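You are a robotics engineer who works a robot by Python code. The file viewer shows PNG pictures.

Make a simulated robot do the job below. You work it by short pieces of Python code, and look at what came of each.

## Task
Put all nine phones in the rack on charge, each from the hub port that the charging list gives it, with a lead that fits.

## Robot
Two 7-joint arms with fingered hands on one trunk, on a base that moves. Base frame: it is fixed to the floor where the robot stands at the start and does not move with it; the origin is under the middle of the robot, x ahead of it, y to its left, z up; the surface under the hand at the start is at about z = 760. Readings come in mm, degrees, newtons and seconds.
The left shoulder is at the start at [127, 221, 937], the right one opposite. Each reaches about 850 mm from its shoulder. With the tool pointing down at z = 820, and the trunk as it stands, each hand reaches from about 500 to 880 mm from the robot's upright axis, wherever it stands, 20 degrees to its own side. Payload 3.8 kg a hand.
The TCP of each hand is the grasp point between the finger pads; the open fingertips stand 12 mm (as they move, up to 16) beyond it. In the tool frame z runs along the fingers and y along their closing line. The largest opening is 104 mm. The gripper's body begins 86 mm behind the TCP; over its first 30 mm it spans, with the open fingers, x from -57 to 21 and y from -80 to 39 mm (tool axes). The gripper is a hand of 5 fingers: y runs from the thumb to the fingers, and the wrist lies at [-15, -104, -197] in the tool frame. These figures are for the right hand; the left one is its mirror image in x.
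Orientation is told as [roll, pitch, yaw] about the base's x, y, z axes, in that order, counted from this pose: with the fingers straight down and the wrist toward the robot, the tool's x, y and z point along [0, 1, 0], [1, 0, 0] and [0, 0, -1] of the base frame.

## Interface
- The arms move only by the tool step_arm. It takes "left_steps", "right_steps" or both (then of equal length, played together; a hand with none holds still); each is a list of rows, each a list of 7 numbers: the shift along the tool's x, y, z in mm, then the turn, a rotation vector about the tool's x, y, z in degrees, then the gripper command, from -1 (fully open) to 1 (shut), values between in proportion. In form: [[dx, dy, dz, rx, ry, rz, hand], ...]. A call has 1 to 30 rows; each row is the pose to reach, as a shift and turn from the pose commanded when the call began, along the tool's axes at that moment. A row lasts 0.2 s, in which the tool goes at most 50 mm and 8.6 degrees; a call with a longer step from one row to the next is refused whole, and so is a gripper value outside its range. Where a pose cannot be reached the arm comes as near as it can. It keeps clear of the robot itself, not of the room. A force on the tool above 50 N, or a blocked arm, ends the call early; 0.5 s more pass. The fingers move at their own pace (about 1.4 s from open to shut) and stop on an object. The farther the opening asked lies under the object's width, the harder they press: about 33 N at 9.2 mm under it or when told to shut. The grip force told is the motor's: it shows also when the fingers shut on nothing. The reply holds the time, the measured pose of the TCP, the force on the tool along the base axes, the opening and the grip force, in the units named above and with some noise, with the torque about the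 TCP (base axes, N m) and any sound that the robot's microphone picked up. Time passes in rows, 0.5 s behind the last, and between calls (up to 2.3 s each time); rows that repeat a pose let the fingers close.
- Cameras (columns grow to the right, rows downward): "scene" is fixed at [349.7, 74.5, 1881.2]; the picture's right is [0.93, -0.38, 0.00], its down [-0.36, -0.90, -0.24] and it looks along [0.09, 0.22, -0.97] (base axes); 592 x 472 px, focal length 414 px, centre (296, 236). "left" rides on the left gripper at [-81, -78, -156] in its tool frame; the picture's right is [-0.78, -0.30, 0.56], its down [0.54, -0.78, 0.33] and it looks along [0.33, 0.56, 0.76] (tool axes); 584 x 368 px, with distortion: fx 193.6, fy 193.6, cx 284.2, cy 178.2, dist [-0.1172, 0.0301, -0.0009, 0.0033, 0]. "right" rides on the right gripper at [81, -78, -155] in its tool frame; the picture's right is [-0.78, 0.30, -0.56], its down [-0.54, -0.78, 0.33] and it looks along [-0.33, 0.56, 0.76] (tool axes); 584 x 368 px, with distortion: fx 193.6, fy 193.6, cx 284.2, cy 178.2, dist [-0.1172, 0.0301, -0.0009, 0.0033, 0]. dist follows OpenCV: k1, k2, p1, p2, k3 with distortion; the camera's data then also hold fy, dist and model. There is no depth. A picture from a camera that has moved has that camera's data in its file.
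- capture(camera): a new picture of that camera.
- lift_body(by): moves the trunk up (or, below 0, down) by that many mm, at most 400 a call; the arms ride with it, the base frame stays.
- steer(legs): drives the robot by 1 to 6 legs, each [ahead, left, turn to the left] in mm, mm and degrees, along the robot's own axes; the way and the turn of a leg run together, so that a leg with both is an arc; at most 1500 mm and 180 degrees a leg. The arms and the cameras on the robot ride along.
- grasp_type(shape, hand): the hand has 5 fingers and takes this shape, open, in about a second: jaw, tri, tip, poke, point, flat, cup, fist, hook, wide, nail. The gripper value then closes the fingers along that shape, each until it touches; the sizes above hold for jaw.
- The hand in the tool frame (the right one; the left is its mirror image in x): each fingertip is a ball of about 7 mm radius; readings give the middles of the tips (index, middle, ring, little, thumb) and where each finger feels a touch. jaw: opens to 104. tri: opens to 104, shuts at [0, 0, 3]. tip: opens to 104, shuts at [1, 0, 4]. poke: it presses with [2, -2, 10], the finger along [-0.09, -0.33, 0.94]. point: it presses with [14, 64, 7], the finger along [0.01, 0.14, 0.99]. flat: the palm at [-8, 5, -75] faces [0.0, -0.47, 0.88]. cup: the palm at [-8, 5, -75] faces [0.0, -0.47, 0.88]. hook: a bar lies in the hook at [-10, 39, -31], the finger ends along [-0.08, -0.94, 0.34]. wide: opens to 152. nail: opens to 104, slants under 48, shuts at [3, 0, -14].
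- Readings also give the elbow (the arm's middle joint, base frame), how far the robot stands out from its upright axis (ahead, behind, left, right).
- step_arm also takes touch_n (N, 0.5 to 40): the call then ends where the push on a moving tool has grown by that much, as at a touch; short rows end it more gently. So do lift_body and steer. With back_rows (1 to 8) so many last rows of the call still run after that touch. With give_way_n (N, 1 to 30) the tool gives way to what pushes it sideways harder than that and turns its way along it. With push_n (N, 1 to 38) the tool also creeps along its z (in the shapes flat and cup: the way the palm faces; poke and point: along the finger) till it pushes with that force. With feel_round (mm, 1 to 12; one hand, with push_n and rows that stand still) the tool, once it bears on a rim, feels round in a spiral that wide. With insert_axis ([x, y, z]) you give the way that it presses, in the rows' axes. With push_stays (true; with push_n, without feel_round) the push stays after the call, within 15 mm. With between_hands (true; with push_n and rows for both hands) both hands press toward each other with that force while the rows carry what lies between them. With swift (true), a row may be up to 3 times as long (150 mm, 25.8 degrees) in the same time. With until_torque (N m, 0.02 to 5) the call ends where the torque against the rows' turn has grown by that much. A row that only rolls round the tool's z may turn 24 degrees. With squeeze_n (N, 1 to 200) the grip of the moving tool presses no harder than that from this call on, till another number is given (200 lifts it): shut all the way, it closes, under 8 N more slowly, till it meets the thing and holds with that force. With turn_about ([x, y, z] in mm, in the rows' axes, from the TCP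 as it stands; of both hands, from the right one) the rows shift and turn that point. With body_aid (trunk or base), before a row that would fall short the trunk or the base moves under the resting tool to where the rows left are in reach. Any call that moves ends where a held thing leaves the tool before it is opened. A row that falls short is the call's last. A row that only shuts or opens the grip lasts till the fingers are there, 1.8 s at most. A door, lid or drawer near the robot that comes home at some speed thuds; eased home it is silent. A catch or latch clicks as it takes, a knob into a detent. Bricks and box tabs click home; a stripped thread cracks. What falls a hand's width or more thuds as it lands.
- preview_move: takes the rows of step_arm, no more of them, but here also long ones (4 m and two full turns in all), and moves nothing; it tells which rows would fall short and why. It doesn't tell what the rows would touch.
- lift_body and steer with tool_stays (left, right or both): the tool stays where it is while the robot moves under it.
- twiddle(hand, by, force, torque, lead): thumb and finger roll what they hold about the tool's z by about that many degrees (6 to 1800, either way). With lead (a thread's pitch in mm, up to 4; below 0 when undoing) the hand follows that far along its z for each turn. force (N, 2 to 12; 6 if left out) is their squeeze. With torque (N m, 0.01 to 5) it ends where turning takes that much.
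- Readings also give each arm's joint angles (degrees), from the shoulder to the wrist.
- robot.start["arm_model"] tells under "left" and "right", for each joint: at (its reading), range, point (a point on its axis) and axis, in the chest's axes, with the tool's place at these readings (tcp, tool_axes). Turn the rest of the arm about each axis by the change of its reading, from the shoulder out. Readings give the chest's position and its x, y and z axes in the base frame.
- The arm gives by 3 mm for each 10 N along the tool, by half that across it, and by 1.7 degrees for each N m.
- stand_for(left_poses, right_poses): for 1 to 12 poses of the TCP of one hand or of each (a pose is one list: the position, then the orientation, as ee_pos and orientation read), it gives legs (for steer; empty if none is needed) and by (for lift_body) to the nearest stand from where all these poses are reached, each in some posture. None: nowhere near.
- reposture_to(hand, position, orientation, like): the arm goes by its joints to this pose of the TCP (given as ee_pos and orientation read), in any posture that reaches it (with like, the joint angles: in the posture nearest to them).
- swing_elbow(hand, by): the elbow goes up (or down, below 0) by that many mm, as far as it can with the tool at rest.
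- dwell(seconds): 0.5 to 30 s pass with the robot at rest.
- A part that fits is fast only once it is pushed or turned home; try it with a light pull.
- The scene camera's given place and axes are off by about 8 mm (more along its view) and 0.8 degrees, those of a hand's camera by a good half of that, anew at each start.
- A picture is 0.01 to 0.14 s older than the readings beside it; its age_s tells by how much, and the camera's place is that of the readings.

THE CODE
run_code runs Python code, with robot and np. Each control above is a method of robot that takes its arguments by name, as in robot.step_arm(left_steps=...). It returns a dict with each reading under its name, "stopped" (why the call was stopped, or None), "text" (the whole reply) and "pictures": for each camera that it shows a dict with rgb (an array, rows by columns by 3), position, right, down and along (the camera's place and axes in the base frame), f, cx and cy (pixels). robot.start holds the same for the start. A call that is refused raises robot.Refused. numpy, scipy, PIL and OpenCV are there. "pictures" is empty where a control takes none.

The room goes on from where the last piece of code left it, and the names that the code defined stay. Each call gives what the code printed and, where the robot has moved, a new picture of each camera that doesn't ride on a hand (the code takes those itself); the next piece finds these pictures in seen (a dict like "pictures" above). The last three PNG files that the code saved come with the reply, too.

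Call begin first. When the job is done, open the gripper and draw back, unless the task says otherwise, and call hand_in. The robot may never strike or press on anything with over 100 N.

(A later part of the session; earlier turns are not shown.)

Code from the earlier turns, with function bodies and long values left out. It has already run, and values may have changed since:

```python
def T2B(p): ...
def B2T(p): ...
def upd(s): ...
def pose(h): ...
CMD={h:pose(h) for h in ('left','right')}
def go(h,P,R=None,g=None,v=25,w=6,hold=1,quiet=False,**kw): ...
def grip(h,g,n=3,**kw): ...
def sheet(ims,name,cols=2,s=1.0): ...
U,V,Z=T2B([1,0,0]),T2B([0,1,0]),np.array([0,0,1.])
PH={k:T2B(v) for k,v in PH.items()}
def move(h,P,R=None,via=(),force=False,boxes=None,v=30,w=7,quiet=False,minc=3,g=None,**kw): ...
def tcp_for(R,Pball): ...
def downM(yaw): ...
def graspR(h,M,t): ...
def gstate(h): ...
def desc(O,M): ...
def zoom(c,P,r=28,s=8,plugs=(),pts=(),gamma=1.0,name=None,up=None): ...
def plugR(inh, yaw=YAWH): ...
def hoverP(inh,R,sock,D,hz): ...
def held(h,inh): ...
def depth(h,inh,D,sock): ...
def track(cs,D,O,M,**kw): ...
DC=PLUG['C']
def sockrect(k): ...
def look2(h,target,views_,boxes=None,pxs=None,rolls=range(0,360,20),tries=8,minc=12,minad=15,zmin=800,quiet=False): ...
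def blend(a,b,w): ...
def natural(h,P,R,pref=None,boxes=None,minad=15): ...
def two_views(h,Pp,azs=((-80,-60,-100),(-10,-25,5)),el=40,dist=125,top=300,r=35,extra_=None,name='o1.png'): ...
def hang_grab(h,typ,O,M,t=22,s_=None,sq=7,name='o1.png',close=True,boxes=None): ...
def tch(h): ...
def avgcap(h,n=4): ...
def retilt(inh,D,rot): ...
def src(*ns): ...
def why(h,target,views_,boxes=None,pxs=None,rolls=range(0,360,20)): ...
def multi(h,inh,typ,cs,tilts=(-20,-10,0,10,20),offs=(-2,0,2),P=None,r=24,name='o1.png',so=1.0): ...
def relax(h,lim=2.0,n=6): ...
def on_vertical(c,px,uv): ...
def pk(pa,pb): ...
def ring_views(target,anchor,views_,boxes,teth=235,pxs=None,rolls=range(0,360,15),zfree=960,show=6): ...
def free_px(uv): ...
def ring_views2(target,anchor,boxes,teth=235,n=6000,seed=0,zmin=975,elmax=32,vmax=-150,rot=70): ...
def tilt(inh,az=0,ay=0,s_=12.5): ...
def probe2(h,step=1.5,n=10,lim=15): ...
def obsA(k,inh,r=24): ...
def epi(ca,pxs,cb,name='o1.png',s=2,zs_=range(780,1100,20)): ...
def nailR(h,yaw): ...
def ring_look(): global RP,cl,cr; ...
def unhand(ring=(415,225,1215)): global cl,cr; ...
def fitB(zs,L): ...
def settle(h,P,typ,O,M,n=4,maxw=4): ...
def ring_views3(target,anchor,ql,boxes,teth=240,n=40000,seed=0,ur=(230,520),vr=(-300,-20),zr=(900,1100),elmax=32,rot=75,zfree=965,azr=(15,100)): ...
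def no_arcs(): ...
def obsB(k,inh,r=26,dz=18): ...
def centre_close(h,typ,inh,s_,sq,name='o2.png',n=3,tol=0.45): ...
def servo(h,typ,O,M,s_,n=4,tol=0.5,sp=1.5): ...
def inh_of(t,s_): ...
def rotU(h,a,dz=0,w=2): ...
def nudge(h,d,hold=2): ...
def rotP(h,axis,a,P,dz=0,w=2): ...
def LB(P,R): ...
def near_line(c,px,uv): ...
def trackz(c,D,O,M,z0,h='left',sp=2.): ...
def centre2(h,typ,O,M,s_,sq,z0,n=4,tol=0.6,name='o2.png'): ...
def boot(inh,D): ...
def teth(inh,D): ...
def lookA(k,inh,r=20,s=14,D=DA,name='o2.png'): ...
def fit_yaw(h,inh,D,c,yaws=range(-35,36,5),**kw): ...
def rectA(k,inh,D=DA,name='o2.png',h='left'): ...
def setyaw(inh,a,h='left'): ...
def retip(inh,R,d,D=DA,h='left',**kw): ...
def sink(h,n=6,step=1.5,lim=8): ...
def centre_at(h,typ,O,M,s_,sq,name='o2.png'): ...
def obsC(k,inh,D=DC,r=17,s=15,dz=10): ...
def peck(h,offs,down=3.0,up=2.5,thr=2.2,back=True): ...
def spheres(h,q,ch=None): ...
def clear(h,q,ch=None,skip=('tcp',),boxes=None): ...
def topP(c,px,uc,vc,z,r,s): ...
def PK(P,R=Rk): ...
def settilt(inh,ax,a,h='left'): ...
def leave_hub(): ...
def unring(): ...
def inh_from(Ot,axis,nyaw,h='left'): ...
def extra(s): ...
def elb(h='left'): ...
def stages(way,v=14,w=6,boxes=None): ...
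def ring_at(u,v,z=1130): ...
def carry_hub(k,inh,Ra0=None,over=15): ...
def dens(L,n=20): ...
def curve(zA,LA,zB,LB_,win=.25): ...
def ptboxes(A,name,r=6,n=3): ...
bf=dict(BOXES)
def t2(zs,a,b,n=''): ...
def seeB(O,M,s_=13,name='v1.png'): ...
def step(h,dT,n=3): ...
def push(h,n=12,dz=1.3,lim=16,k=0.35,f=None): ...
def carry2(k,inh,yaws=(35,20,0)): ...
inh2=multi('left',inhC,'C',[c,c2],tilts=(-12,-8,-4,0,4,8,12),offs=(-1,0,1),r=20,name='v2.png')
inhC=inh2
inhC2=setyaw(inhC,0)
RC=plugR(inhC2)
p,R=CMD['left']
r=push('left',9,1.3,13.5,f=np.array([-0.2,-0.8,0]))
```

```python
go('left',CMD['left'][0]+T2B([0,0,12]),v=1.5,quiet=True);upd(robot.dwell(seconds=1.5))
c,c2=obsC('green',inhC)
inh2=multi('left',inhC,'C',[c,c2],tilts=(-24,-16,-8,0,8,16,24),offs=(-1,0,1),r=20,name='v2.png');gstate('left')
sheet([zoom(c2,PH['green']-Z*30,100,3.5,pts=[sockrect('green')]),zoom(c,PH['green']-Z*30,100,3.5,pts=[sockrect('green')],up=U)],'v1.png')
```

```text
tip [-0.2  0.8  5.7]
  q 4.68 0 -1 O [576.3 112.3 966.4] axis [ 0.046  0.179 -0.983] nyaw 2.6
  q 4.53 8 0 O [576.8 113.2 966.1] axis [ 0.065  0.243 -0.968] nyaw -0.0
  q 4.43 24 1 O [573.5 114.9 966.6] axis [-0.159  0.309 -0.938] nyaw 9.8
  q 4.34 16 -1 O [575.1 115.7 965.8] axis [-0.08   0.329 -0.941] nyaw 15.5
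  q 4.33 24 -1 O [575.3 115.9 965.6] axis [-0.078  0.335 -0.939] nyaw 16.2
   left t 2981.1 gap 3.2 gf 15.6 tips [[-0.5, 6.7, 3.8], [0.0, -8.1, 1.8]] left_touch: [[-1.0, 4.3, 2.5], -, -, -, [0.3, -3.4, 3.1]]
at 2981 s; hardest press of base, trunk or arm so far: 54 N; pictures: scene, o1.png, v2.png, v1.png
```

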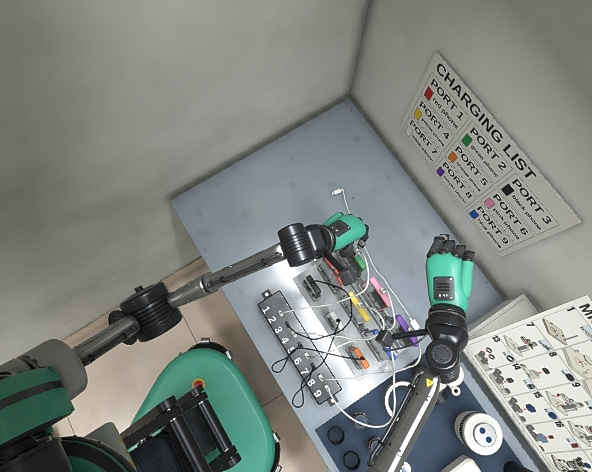

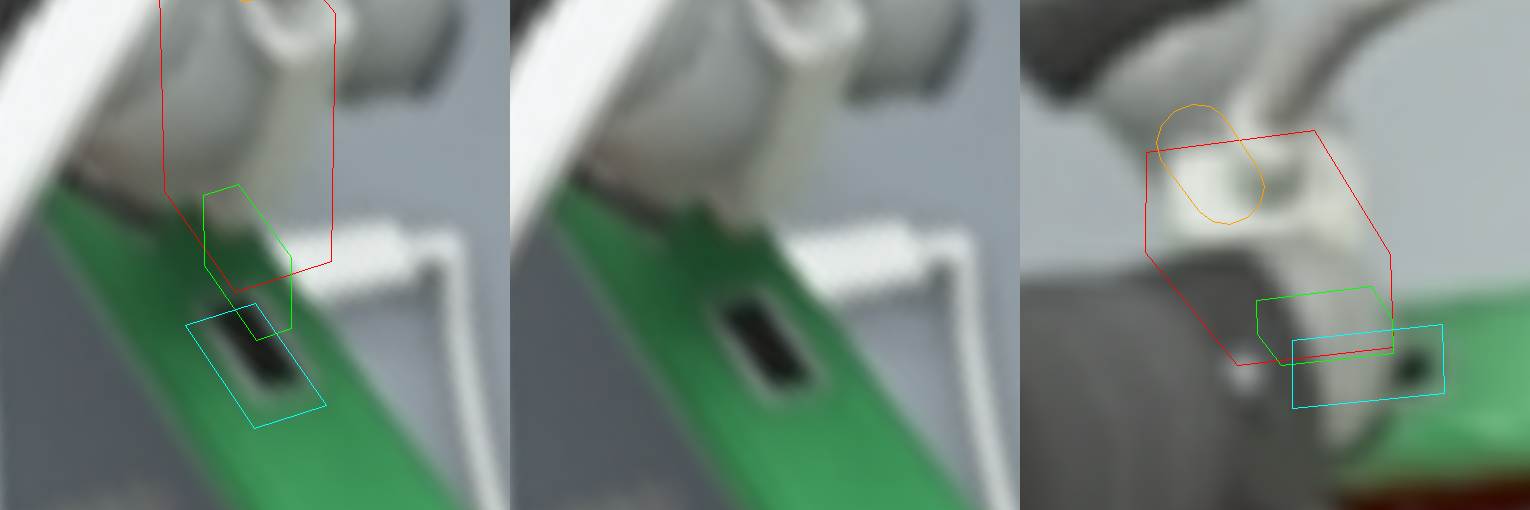

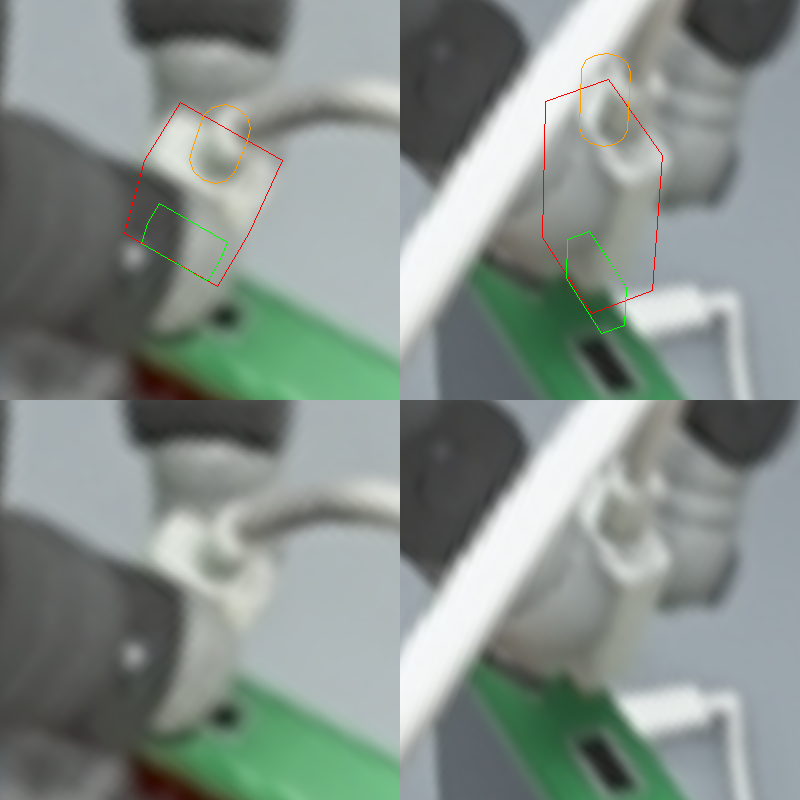

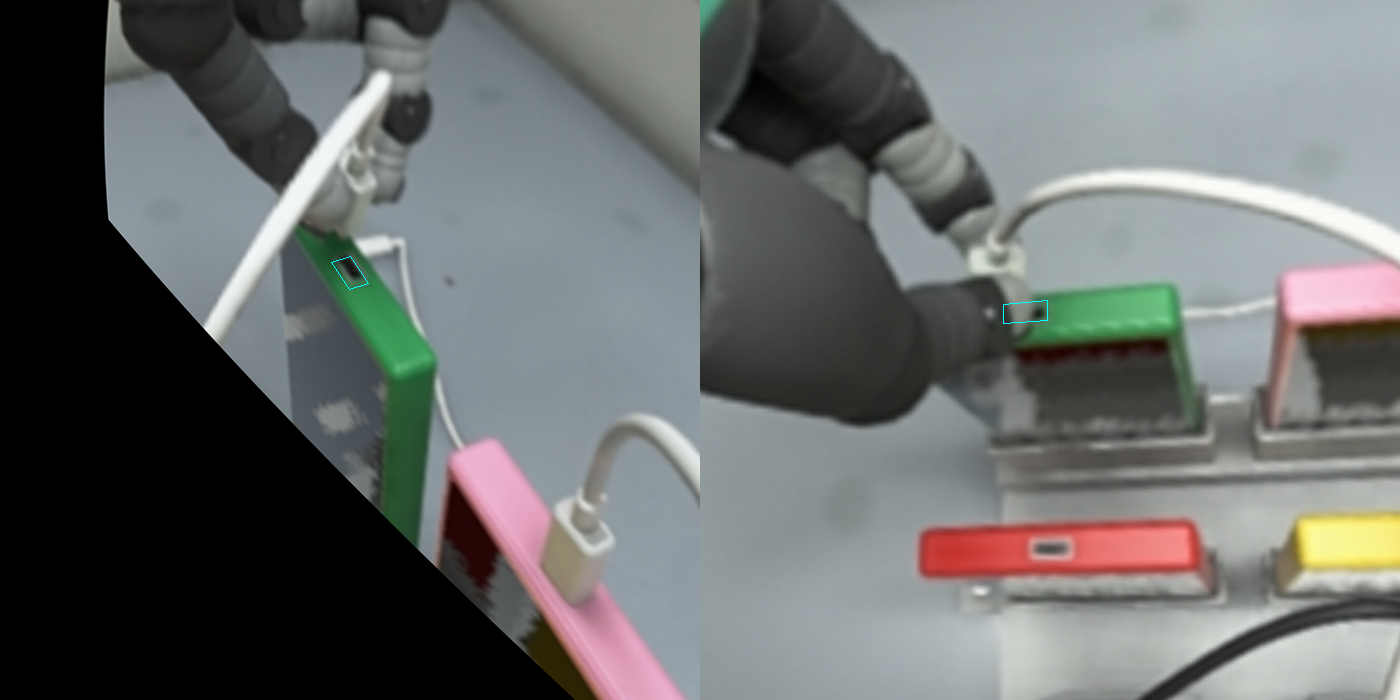

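```python
inh3=settilt(inhC,U,16);inh3=(inh3[0]-inh3[1][:,0]*1.2,inh3[1]);RC=plugR(inh3)
S=PH['green']+T2B([0.2,1.0,0])
move('left',hoverP(inh3,RC,S-V*1.5,DC,7),RC,boxes=bf,v=2,w=2,minc=0);upd(robot.dwell(seconds=1.5))
inhC=inh3;c,c2=obsC('green',inhC);gstate('left')
```

```text
left T [575.8 112.1 982.8] ori [-34.3, 1.0, 25.5] F [-0.2  0.  -0.5] gap 3.2 gf 16.5 q [ 43  12  -7  77  29 -70  32] elb [ 140  221 1025]
  tip [-0.2 -1.4  9.6]
   left t 2984.6 gap 3.7 gf 16.1 tips [[-1.3, 8.1, 3.6], [-1.2, -7.9, 1.6]] left_touch: [[-0.7, 2.4, 2.6], -, -, -, [-0.4, -3.9, 3.0]]
at 2985 s; hardest press of base, trunk or arm so far: 54 N; pictures: scene, o1.png
```

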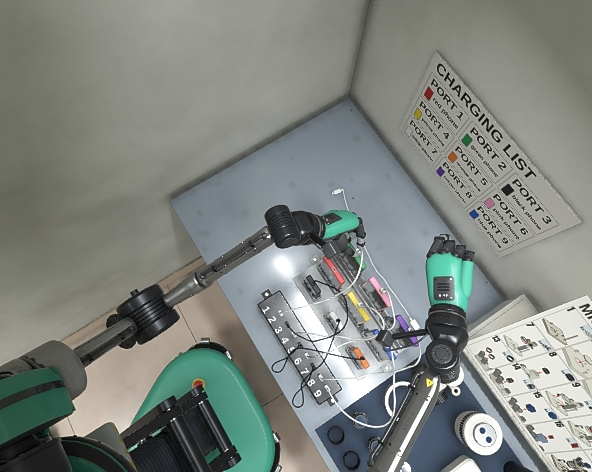

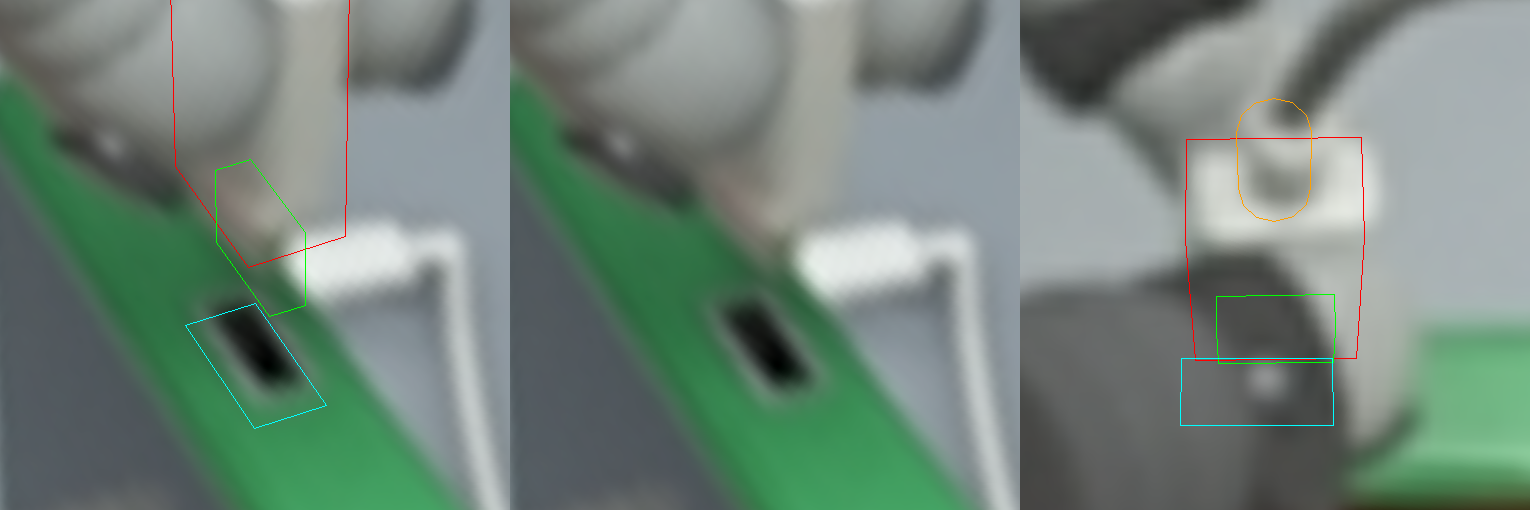

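```python
cA=c2;PRa=CMD['right']
bv=dict(bf);bv['arc2']=([430,0,960],[580,115,1075]);bv.update(ptboxes([[366,100,830],[390,60,900],[430,25,970]],'a2_',r=12))
cB=look2('right',PH['green']+Z*12,[(a,e,d) for d in (220,250,290) for e in (18,26) for a in (20,30,10)],boxes=bv,minc=12)
if cB is not None:
    cB=avgcap('right',4);O,M=held('left',inhC)
    sheet([zoom(cB,PH['green']+Z*16,22,13,[(DC,O,M)],[sockrect('green')],gamma=.9),zoom(cB,PH['green']+Z*16,22,13,gamma=.9)],'v1.png')
```

```text
right T [ 536.7   -3.8 1116.7] ori [-75.5, -36.7, 62.5] F [-0.2 -0.1  0.1] gap 51.1 gf 0.0 q [ 108    0 -125   86    2  -85   73] elb [ 223 -248 1275]
   view (10, 18, 220, (100, 100))
at 2988 s; hardest press of base, trunk or arm so far: 54 N; pictures: scene, v1.png
```

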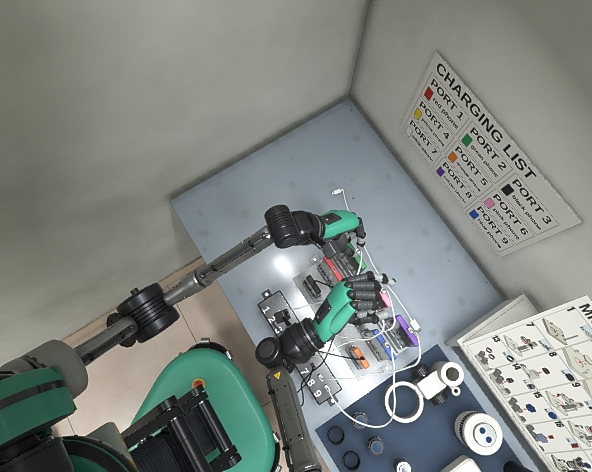

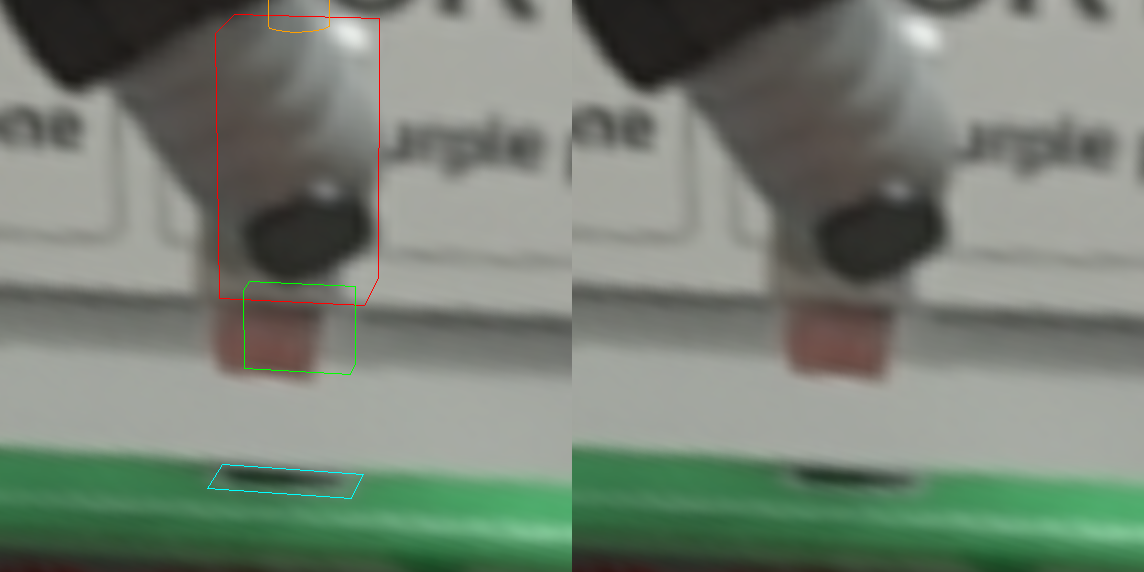

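```python
p,R=pose('left');inhC=(inhC[0]+R.T@T2B([0.3,2.0,0]),inhC[1]);inhC=settilt(inhC,U,2.5);RC=plugR(inhC)
retip(inhC,RC,[0,-1.4,-5.5],D=DC);upd(robot.dwell(seconds=1))
def frontC(k,inh,name='v1.png'):
    cB=avgcap('right',4);c=avgcap('left',2);O,M=held('left',inh)
    sheet([zoom(cB,PH[k]+Z*8,15,17,[(DC,O,M)],[sockrect(k)],gamma=.9),zoom(cB,PH[k]+Z*8,15,17,gamma=.9),zoom(c,O-M[:,0]*10,17,15,[(DC,O,M)],[sockrect(k)],gamma=.8,up=U)],name,3);print('  tip',depth('left',inh,DC,PH[k]))
frontC('green',inhC)
```

```text
tip [1.  0.3 4.5]
at 2990 s; hardest press of base, trunk or arm so far: 54 N; pictures: scene, v1.png
```

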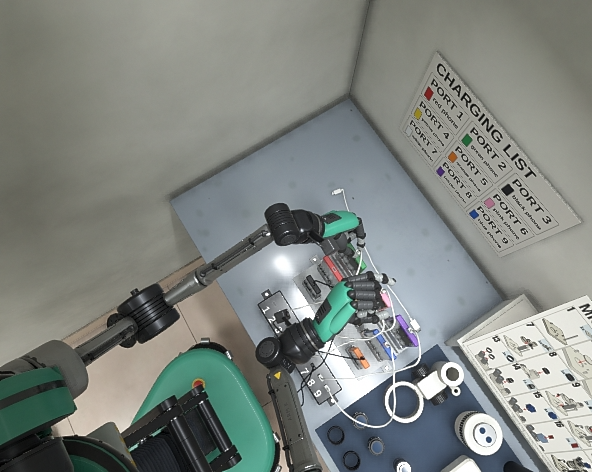

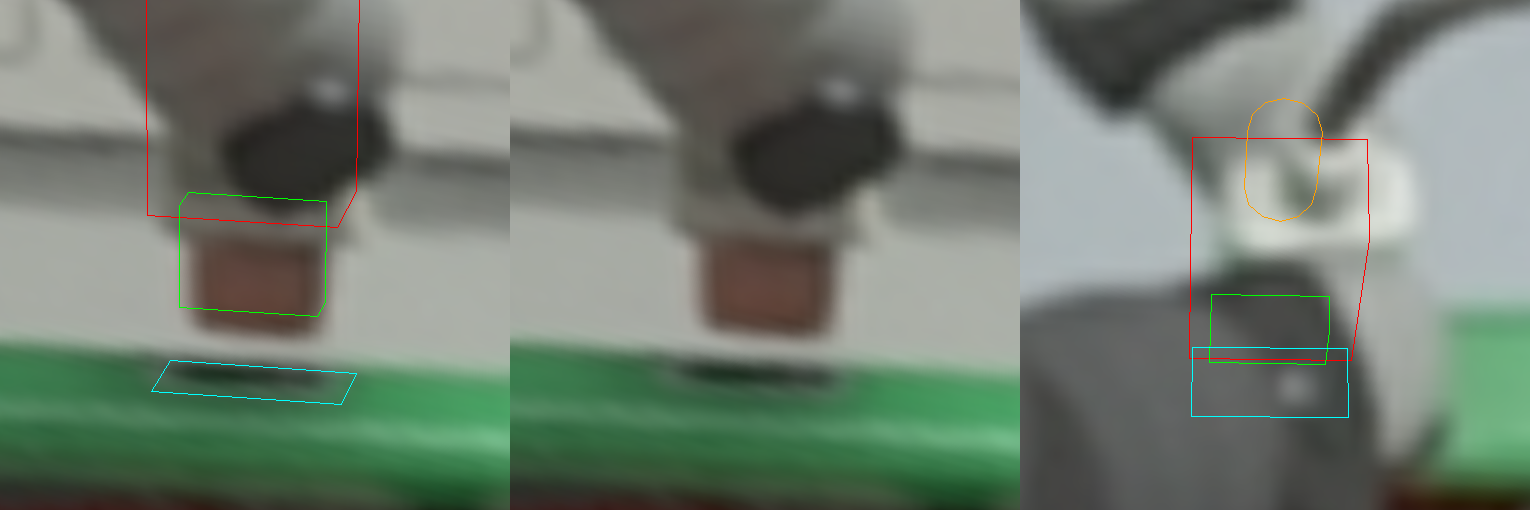

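```python
go('left',CMD['left'][0]+T2B([-0.2,0.4,-1]),v=1,quiet=True)
s=go('left',CMD['left'][0]-Z*8,v=0.8,touch_n=3)
step('left',[0,0,-1.2])
frontC('green',inhC)
```

```text
>> stopped in row 8 (left hand): touch
left T [576.1 111.9 972.8] ori [-36.2, 2.1, 24.9] F [ 0.2 -0.2  2. ] gap 3.7 gf 15.7 q [ 43  12  -7  76  32 -68  32] elb [ 136  225 1021]
   [ 0.   0.  -1.2] ball [576.6 110.1 970. ] F [ 0.6 -0.2  1.6] tips [-1.4  6.8  4.4] [ 0.8 -8.3  1.7]
  tip [0.1 0.7 0. ]
at 2994 s; hardest press of base, trunk or arm so far: 54 N; pictures: scene, v1.png
```

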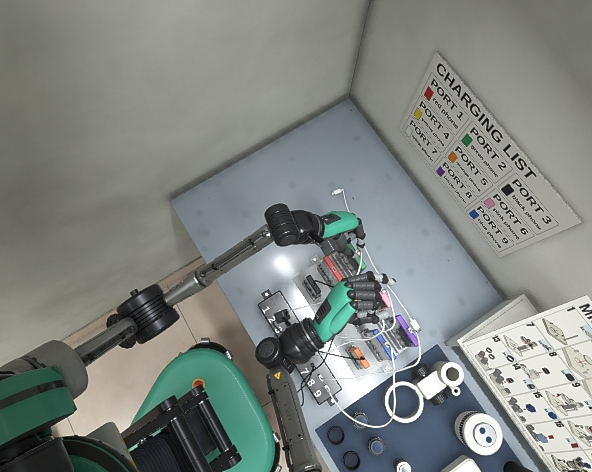

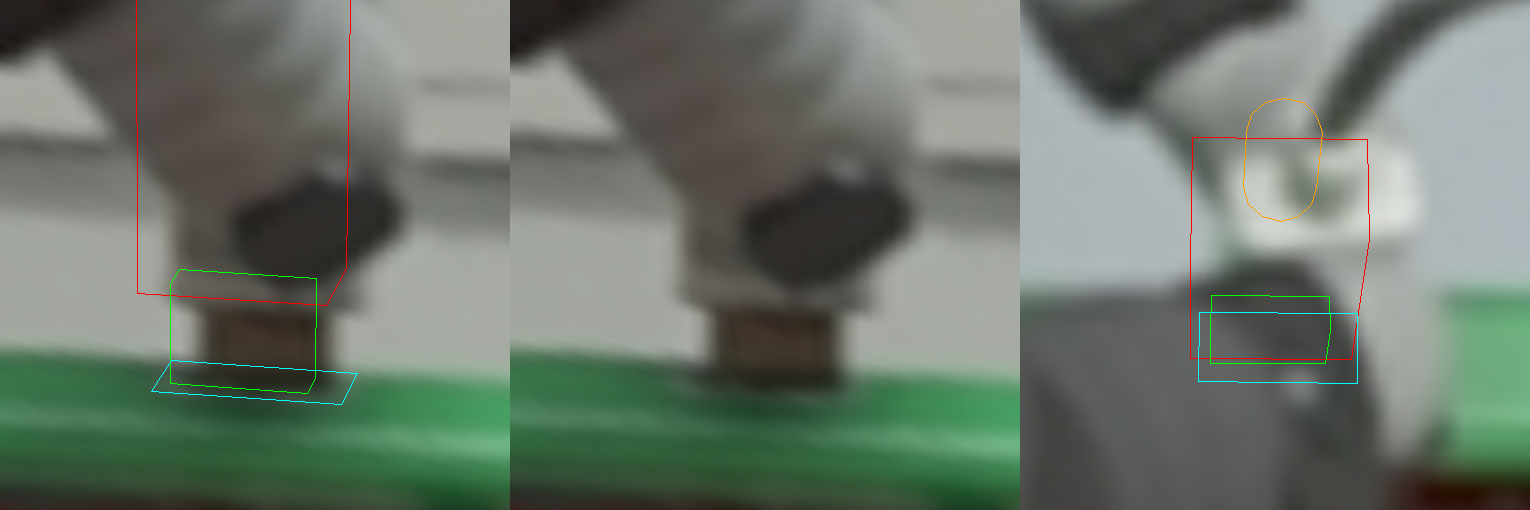

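```python
r=push('left',5,1.3,8,k=0);print(r);frontC('green',inhC)
```

```text
[ 0.   0.  -1.3] ball [576.7 110.2 970. ] F [ 0.5 -0.2  2.3] tips [-1.4  6.8  4.4] [-1.3 -8.5  2.5]
   [ 0.  -0.  -1.3] ball [576.5 109.8 969.4] F [0.5 0.6 4.1] tips [-1.4  6.8  4.4] [-1.3 -8.5  2.5]
   [ 0.   0.  -1.3] ball [576.7 109.9 969.1] F [0.6 0.3 5.7] tips [-1.4  6.8  4.4] [-1.3 -8.5  2.5]
   [ 0.   0.  -1.3] ball [576.7 110.  969.1] F [0.6 0.4 6.4] tips [-1.4  6.8  4.4] [-1.3 -8.5  2.5]
   [ 0.   0.  -1.3] ball [576.9 110.3 968.8] F [0.6 0.3 7.9] tips [-1.4  6.8  4.4] [-1.3 -8.5  2.5]
False
  tip [ 0.5  0.9 -1.2]
at 2997 s; hardest press of base, trunk or arm so far: 54 N; pictures: scene, v1.png
```

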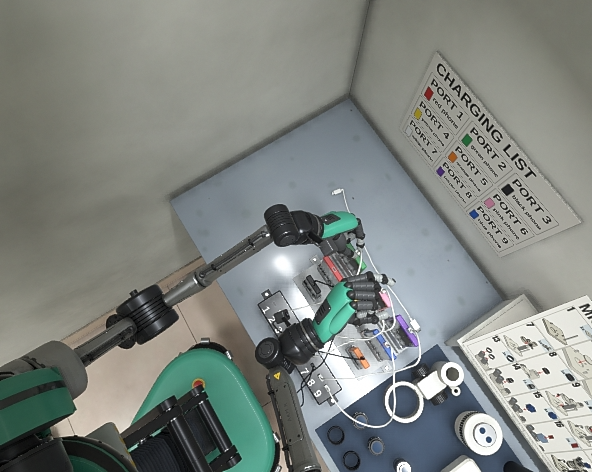

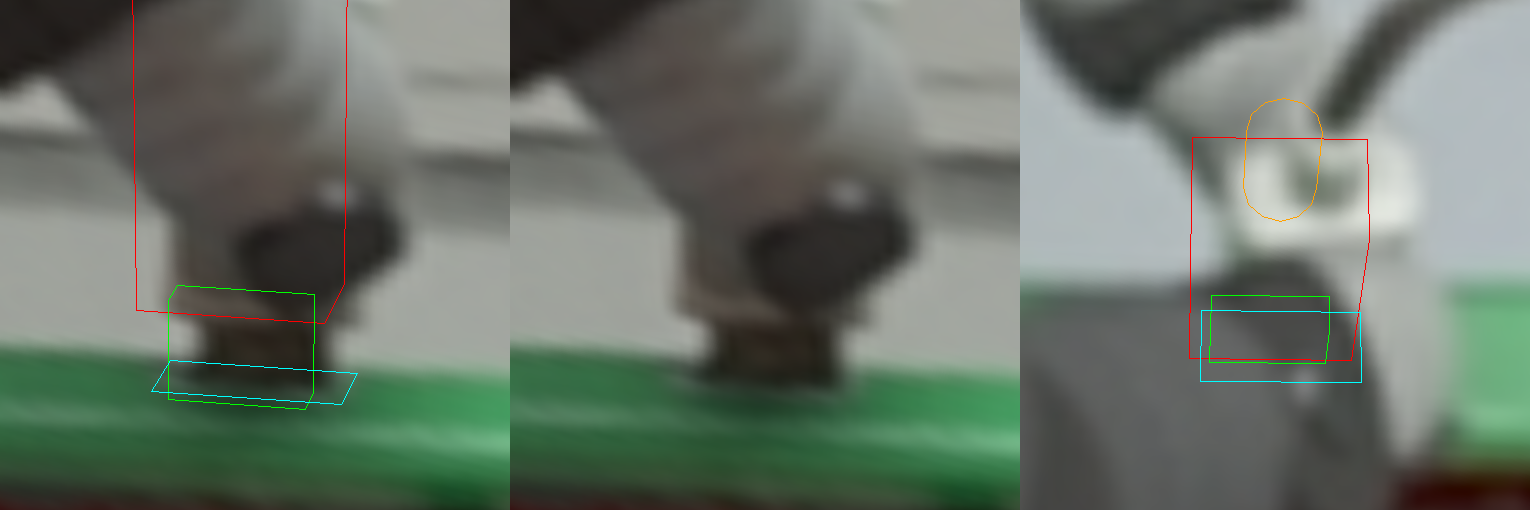

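```python
r=push('left',7,1.3,14.5,k=0);print(r);frontC('green',inhC)
```

```text
[ 0.   0.  -1.3] ball [576.6 110.1 968.6] F [0.1 0.7 9.5] tips [-1.4  6.8  4.4] [-1.3 -8.5  2.5]
   [ 0.   0.  -1.3] ball [577.2 111.2 967.2] F [ 0.4  0.7 11.2] tips [-2.4  7.5  2.2] [-1.3 -8.5  2.5]
   [ 0.   0.  -1.3] ball [576.9 111.1 966.9] F [ 0.1  0.9 12.2] tips [-2.4  7.5  2.2] [-1.3 -8.5  2.5]
   [ 0.   0.  -1.3] ball [577.  111.6 966.8] F [ 0.1  1.  13.5] tips [-2.4  7.5  2.2] [-1.  -8.5  2.7]
   [ 0.   0.  -1.3] ball [577.4 112.2 966.6] F [ 0.5  0.6 15. ] tips [-2.4  7.5  2.2] [-1.  -8.5  2.7]
False
  tip [ 1.1  2.8 -3.5]
at 3001 s; hardest press of base, trunk or arm so far: 54 N; pictures: scene, v1.png
```

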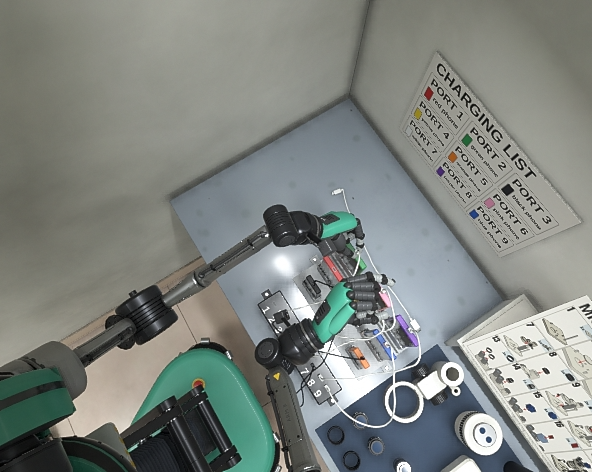

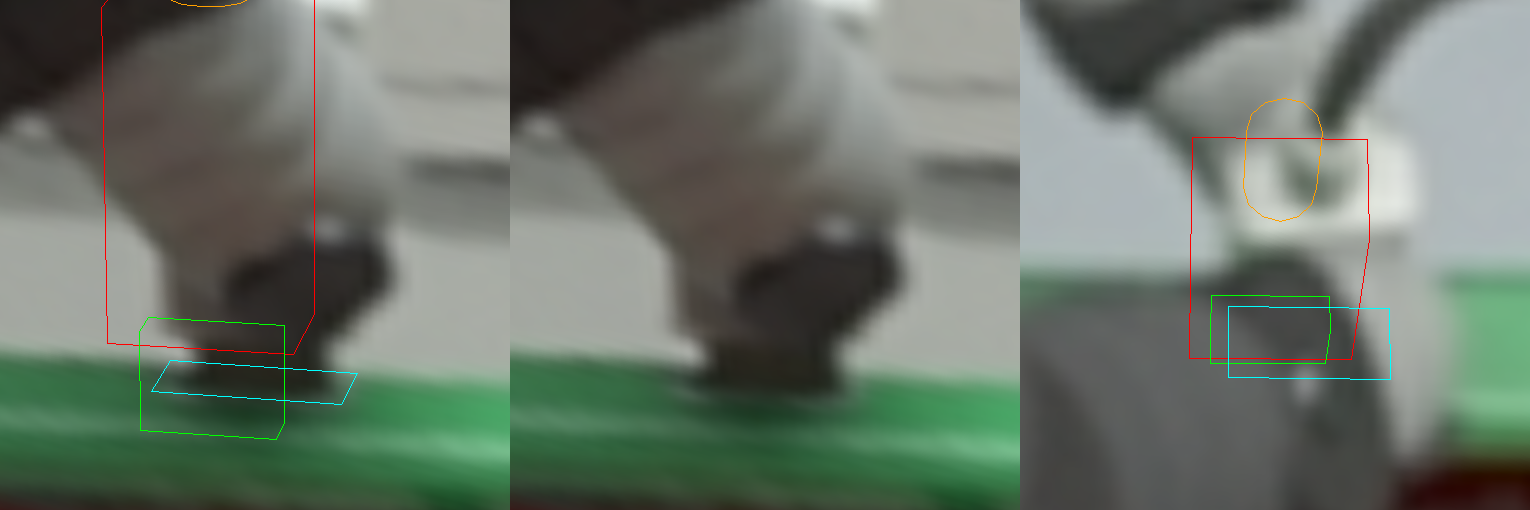

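```python
r=False
for d in ([0,-0.8,0],[0,-0.8,0],[0.4,-0.6,-0.5],[0,0,-1.0],[0,0,-1.0]):
    r=step('left',d)
    if r or step.f[2]>17.5: break
print(r);frontC('green',inhC);gstate('left')
```

```text
[ 0.  -0.8  0. ] ball [577.7 112.1 966.5] F [ 0.4  0.9 14.9] tips [-2.4  7.5  2.2] [-1.  -8.5  2.7]
   [ 0.  -0.8  0. ] ball [576.3 110.9 966.2] F [-0.4  1.2 15.1] tips [-2.4  7.5  2.2] [-1.  -8.5  2.7]
   [ 0.4 -0.6 -0.5] ball [576.8 110.7 965.4] F [-0.3  2.2 14.6] tips [-2.4  7.5  2.2] [-1.  -8.5  2.7]
   [ 0.  0. -1.] ball [577.1 110.7 965.1] F [-0.4  2.2 16.1] tips [-2.4  7.5  2.2] [-0.9 -8.5  3.8]
   [ 0.  0. -1.] ball [577.7 109.9 965.7] F [-0.7  1.6 16.8] tips [-2.4  7.5  2.2] [-1.2 -8.1  3. ]
False
  tip [ 1.4  0.4 -4.4]
   left t 3004.0 gap 3.9 gf 15.4 tips [[-2.4, 7.5, 2.2], [-1.2, -8.1, 3.0]] left_touch: [[-1.5, 3.8, 2.9], -, -, -, [-1.5, -4.2, 3.3]]
at 3004 s; hardest press of base, trunk or arm so far: 54 N; pictures: scene, v1.png
```

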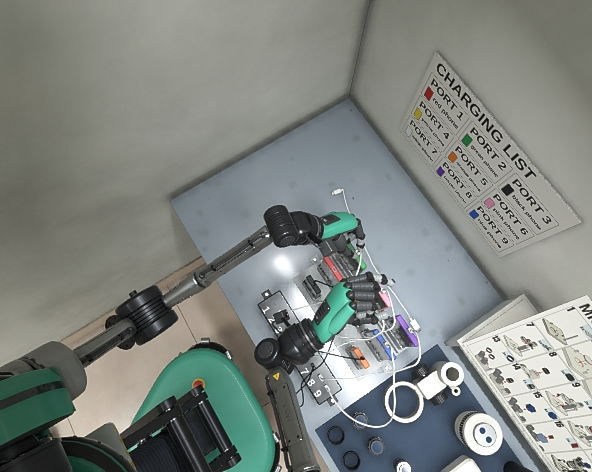

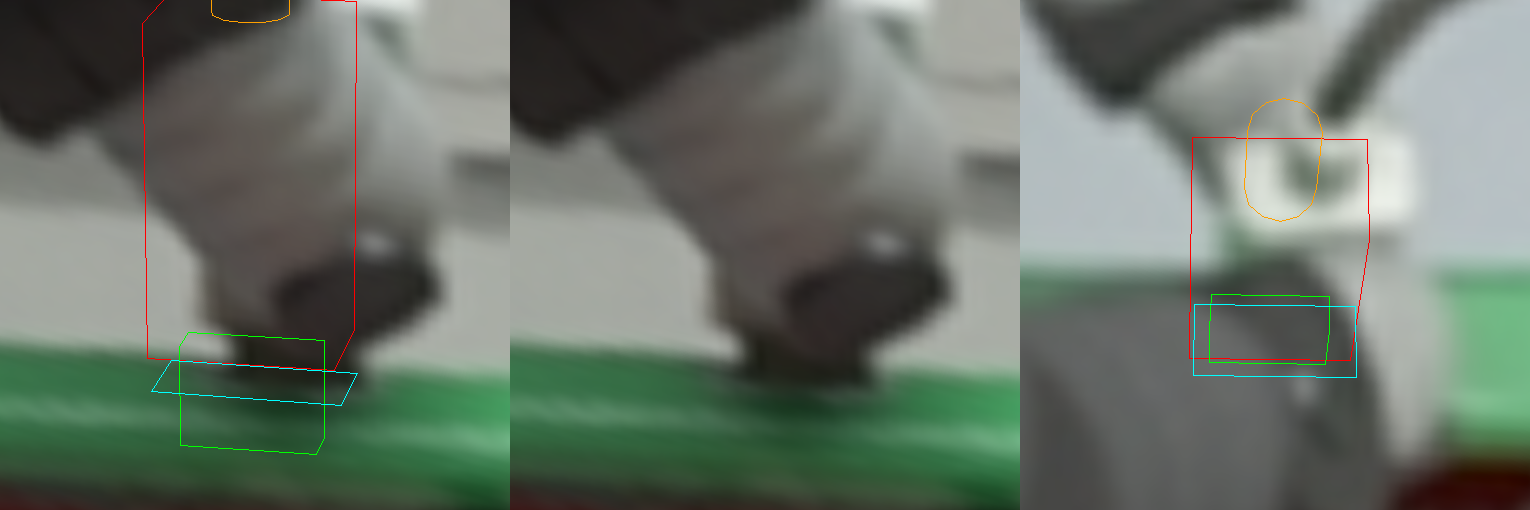

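```python
r=False
for d in ([-0.4,1.0,0],[-0.3,0.8,0],[0,0.6,0]):
    r=step('left',d)
    if r: break
print(r)
if not r:
    relax('left',1.0);grip('left',0.55,2);upd(robot.dwell(seconds=1))
frontC('green',inhC);gstate('left')
```

```text
[-0.4  1.   0. ] ball [576.3 111.1 966.3] F [-0.1  1.  16.4] tips [-2.4  7.5  2.2] [-1.2 -8.1  3. ]
   [-0.3  0.8  0. ] ball [576.  111.2 966.2] F [ 0.2  1.2 16.5] tips [-2.4  7.5  2.2] [-1.2 -8.1  3. ]
   [0.  0.6 0. ] ball [575.8 111.5 966.1] F [ 0.1  0.2 16.1] tips [-2.4  7.5  2.2] [-1.2 -8.1  3. ]
False
  relaxed F [ 0.1 -0.1 -0.6]
  tip [ 0.2  1.  -5.3]
   left t 3014.1 gap 24.2 gf 0.0 tips [[0.1, 18.9, 3.9], [0.0, -19.5, 3.2]] None
at 3014 s; hardest press of base, trunk or arm so far: 54 N; pictures: scene, v1.png
```

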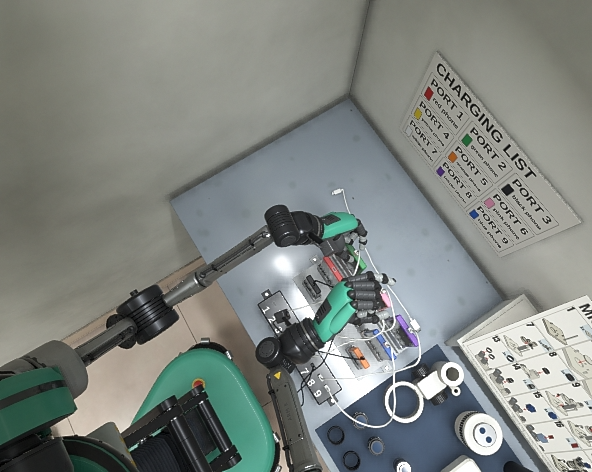

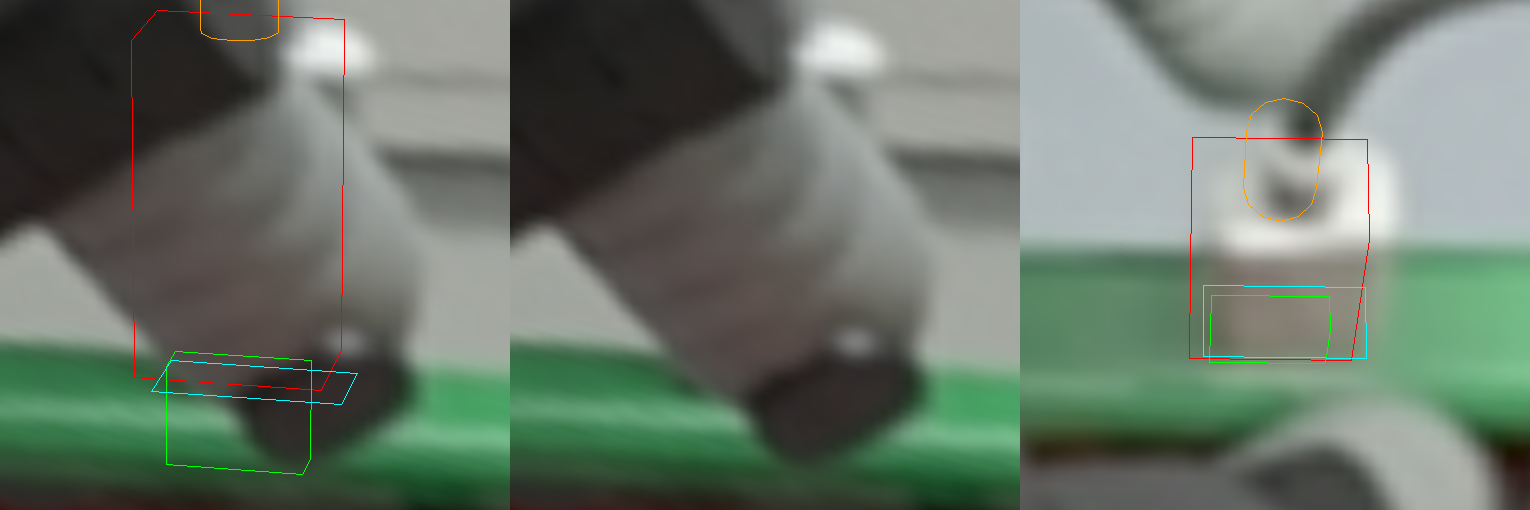

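```python
Mg=downM(0);Rg=graspR('left',Mg,18);Og=PH['green']+T2B([0,0,3])
Pt=tcp_for(Rg,Og+Z*14)
move('left',Pt+V*24,Rg,via=[(CMD['left'][0]+V*14+Z*6,CMD['left'][1])],boxes=bf,v=4,w=3,minc=0,touch_n=4);upd(robot.dwell(seconds=1))
cB=avgcap('right',4);c=avgcap('left',3)
O,M,Os,_=track([c,cB],DC,Og,Mg,sp=1.5,so=1.5,iters=(2.5,1.5,1.));desc(O,M);print([B2T(o).round(1) for o in Os])
sheet([zoom(cB,PH['green']+Z*14,20,13,[(DC,Os[1],M)],[sockrect('green')],gamma=.9),zoom(cB,PH['green']+Z*14,20,13,gamma=.9),zoom(c,PH['green']+Z*14,20,13,[(DC,Os[0],M)],[sockrect('green')],gamma=.9,up=U)],'v1.png',3)
```

```text
left T [575.9 136.  971.6] ori [-17.9, 0.2, 10.6] F [ 0.3  0.2 -0.5] gap 24.2 gf 0.1 q [ 51  16 -14  69  33 -74  14] elb [ 160  241 1054]
  track inl 0.59 offs [0.5 0.3] moved 1.1 [ 2.7 -5.1  0.5] {}
  plug O [576.1 109.9 954.8] axis [ 0.09   0.007 -0.996] normal yaw -2.7
[array([576.3, 109.5, 954.9]), array([576. , 110.1, 954.9])]
at 3018 s; hardest press of base, trunk or arm so far: 54 N; pictures: scene, v1.png
```

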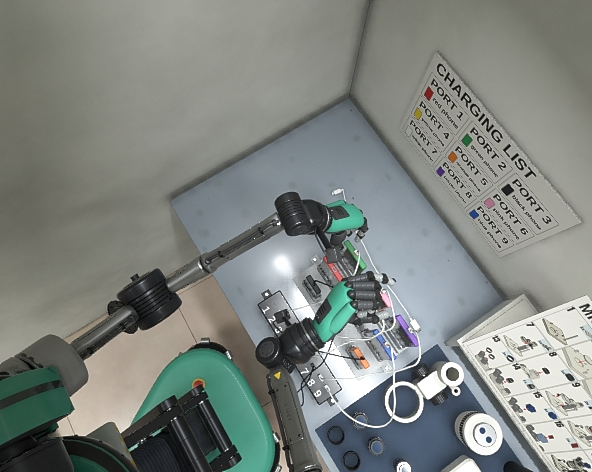

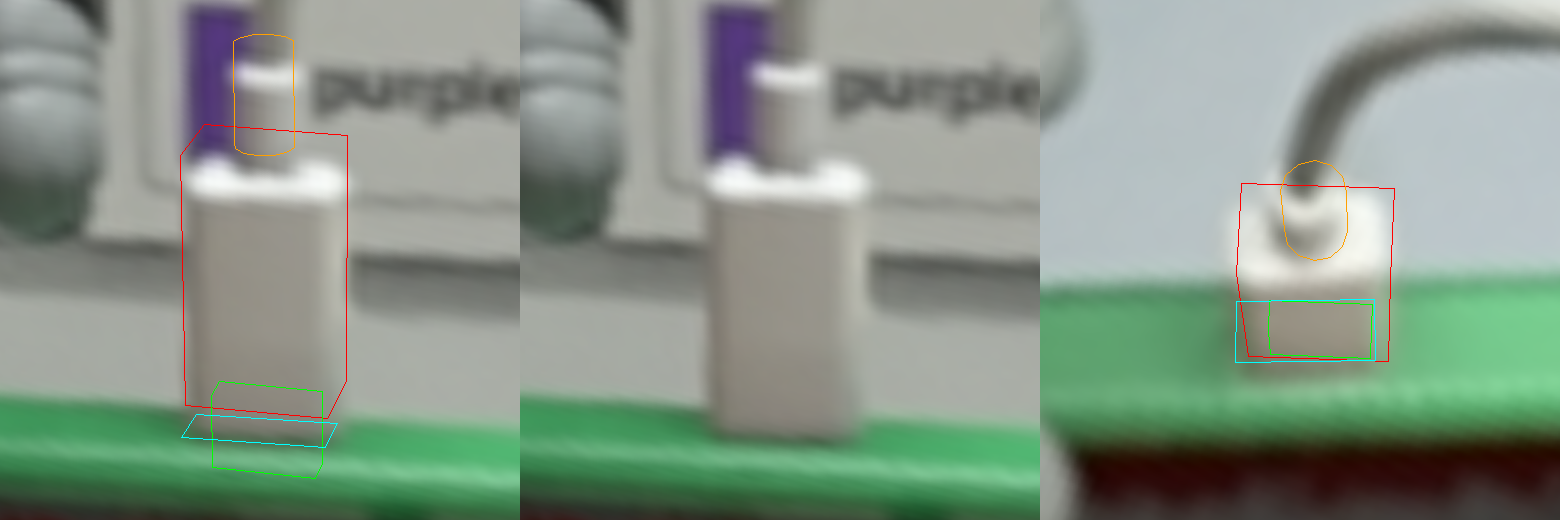

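```python
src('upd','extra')
_upd0=upd
def upd(s):
    r=_upd0(s)
    for l in s.get('text','').split('\n'):
        if 'heard' in l: HEARD.append((s.get('time'),l));print('  [',l.strip(),']')
    return r
HEARD=[]
Og=T2B([575.9,110.0,952]);Pt=tcp_for(Rg,Og+Z*14.5)
move('left',Pt,Rg,boxes=bf,v=4,w=3,minc=0,touch_n=4);upd(robot.dwell(seconds=1))
cB=avgcap('right',4);c=avgcap('left',3);p,R=pose('left');ball=p+R@np.array([-0.7,-0.3,3.2])
sheet([zoom(cB,PH['green']+Z*14,20,13,pts=[ball],gamma=.9),zoom(c,PH['green']+Z*14,20,13,[(DC,Og,Mg)],[ball],gamma=.9,up=U)],'v1.png',2)
```

```text
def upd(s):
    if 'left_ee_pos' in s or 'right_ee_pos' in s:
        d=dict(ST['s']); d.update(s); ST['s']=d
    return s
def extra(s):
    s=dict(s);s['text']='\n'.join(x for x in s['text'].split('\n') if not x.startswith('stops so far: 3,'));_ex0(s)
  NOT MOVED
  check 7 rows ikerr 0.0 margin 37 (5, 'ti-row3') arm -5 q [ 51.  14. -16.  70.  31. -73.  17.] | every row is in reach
at 3019 s; hardest press of base, trunk or arm so far: 54 N; pictures: scene, v1.png
```

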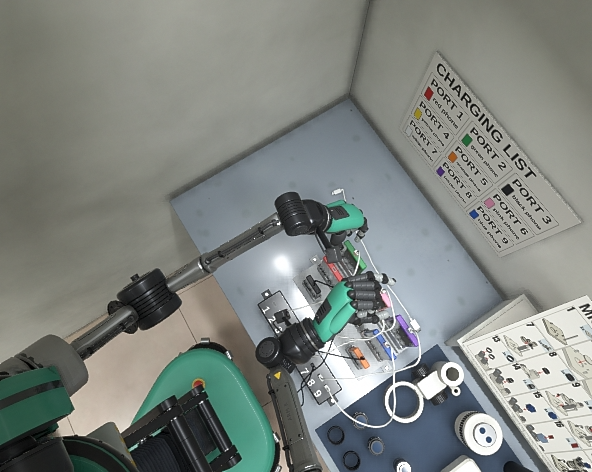

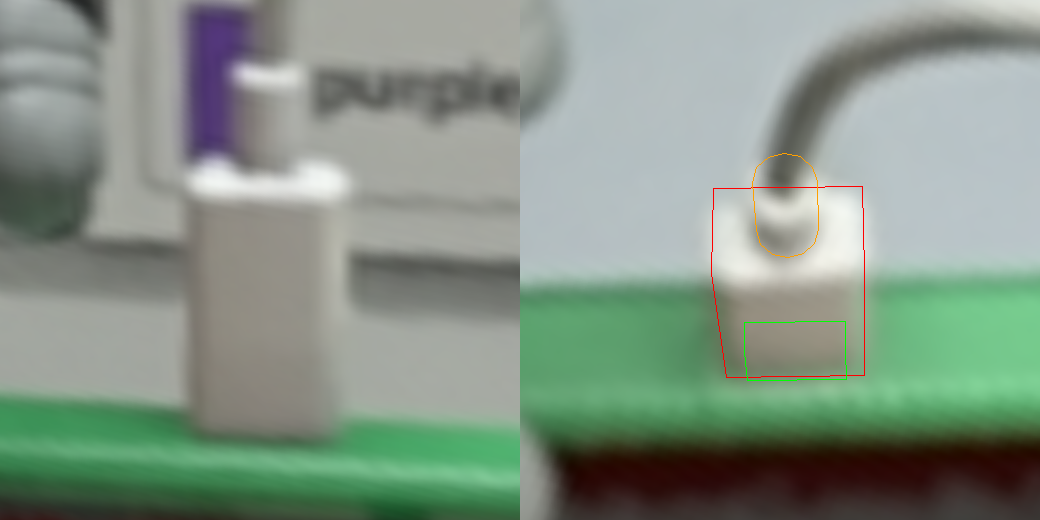

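```python
Rg=graspR('left',Mg,32);Pt=tcp_for(Rg,Og+Z*14.5)
s=move('left',Pt,Rg,via=[(Pt+V*22,Rg)],boxes=bf,v=4,w=3,minc=0,touch_n=4)
if s is not None:
    upd(robot.dwell(seconds=1));c=avgcap('left',3);p,R=pose('left');ball=p+R@np.array([-0.7,-0.3,3.2]);print(B2T(ball).round(1))
    i0=zoom(c,PH['green']+Z*14,20,13,[(DC,Og,Mg)],[ball],gamma=.9,up=U)
    grip('left',0.72,1);grip('left',1.0,4,squeeze_n=16);gstate('left')
    r=push('left',14,1.3,14,k=0);print(r)
    cB=avgcap('right',4);sheet([i0,zoom(cB,PH['green']+Z*14,20,13,gamma=.9)],'v1.png',2)
```

```text
left T [576.3 110.9 967.9] ori [-32.1, 0.3, 10.5] F [0.5 1.  0.2] gap 24.2 gf 0.1 q [ 49  14  -8  67  42 -70  13] elb [ 159  228 1038]
[575.7 108.9 966.9]
   left t 3026.3 gap 1.5 gf 16.0 tips [[-2.0, 6.5, 4.5], [0.2, -7.7, 2.7]] left_touch: [[-1.7, 3.5, 3.6], -, -, -, [0.0, -3.2, 3.3]]
   [ 0.   0.  -1.3] ball [576.8 109.8 965.9] F [0.2 0.4 0.3] tips [-2.   6.5  4.5] [ 0.2 -7.7  2.7]
   [ 0.   0.  -1.3] ball [576.3 109.8 964.4] F [ 0.  -0.3  0.8] tips [-2.   6.5  4.5] [-1.1 -8.3  2.8]
   [ 0.  -0.  -1.3] ball [576.  109.4 964. ] F [0.5 0.6 4.6] tips [-2.   6.5  4.5] [-1.1 -8.3  2.8]
   [ 0.   0.  -1.3] ball [576.4 109.5 963.9] F [0.3 0.4 5.7] tips [-2.   6.5  4.5] [-1.1 -8.3  2.8]
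   [ 0.   0.  -1.3] ball [575.4 110.4 963.3] F [0.2 0.6 6.2] tips [-3.7  6.3  3.9] [-2.3 -8.2  3.2]
   [ 0.   0.  -1.3] ball [575.2 110.2 963.2] F [0.5 1.2 8. ] tips [-3.7  6.3  3.9] [-2.3 -8.2  3.2]
   [ 0.   0.  -1.3] ball [575.3 110.2 963. ] F [0.9 1.1 9.5] tips [-3.7  6.3  3.9] [-2.3 -8.2  3.2]
   [ 0.   0.  -1.3] ball [576.8 110.4 962.8] F [ 0.6  1.3 11.5] tips [-3.7  6.3  3.9] [-2.3 -8.2  3.2]
   [ 0.   0.  -1.3] ball [576.9 110.5 962.6] F [ 0.3  1.4 13.7] tips [-3.7  6.3  3.9] [-2.3 -8.2  3.2]
   [ 0.   0.  -1.3] ball [576.9 110.5 962.3] F [ 0.8  1.2 14.1] tips [-3.7  6.3  3.9] [-1.9 -7.9  2.2]
False
at 3034 s; hardest press of base, trunk or arm so far: 54 N; pictures: scene, v1.png
```

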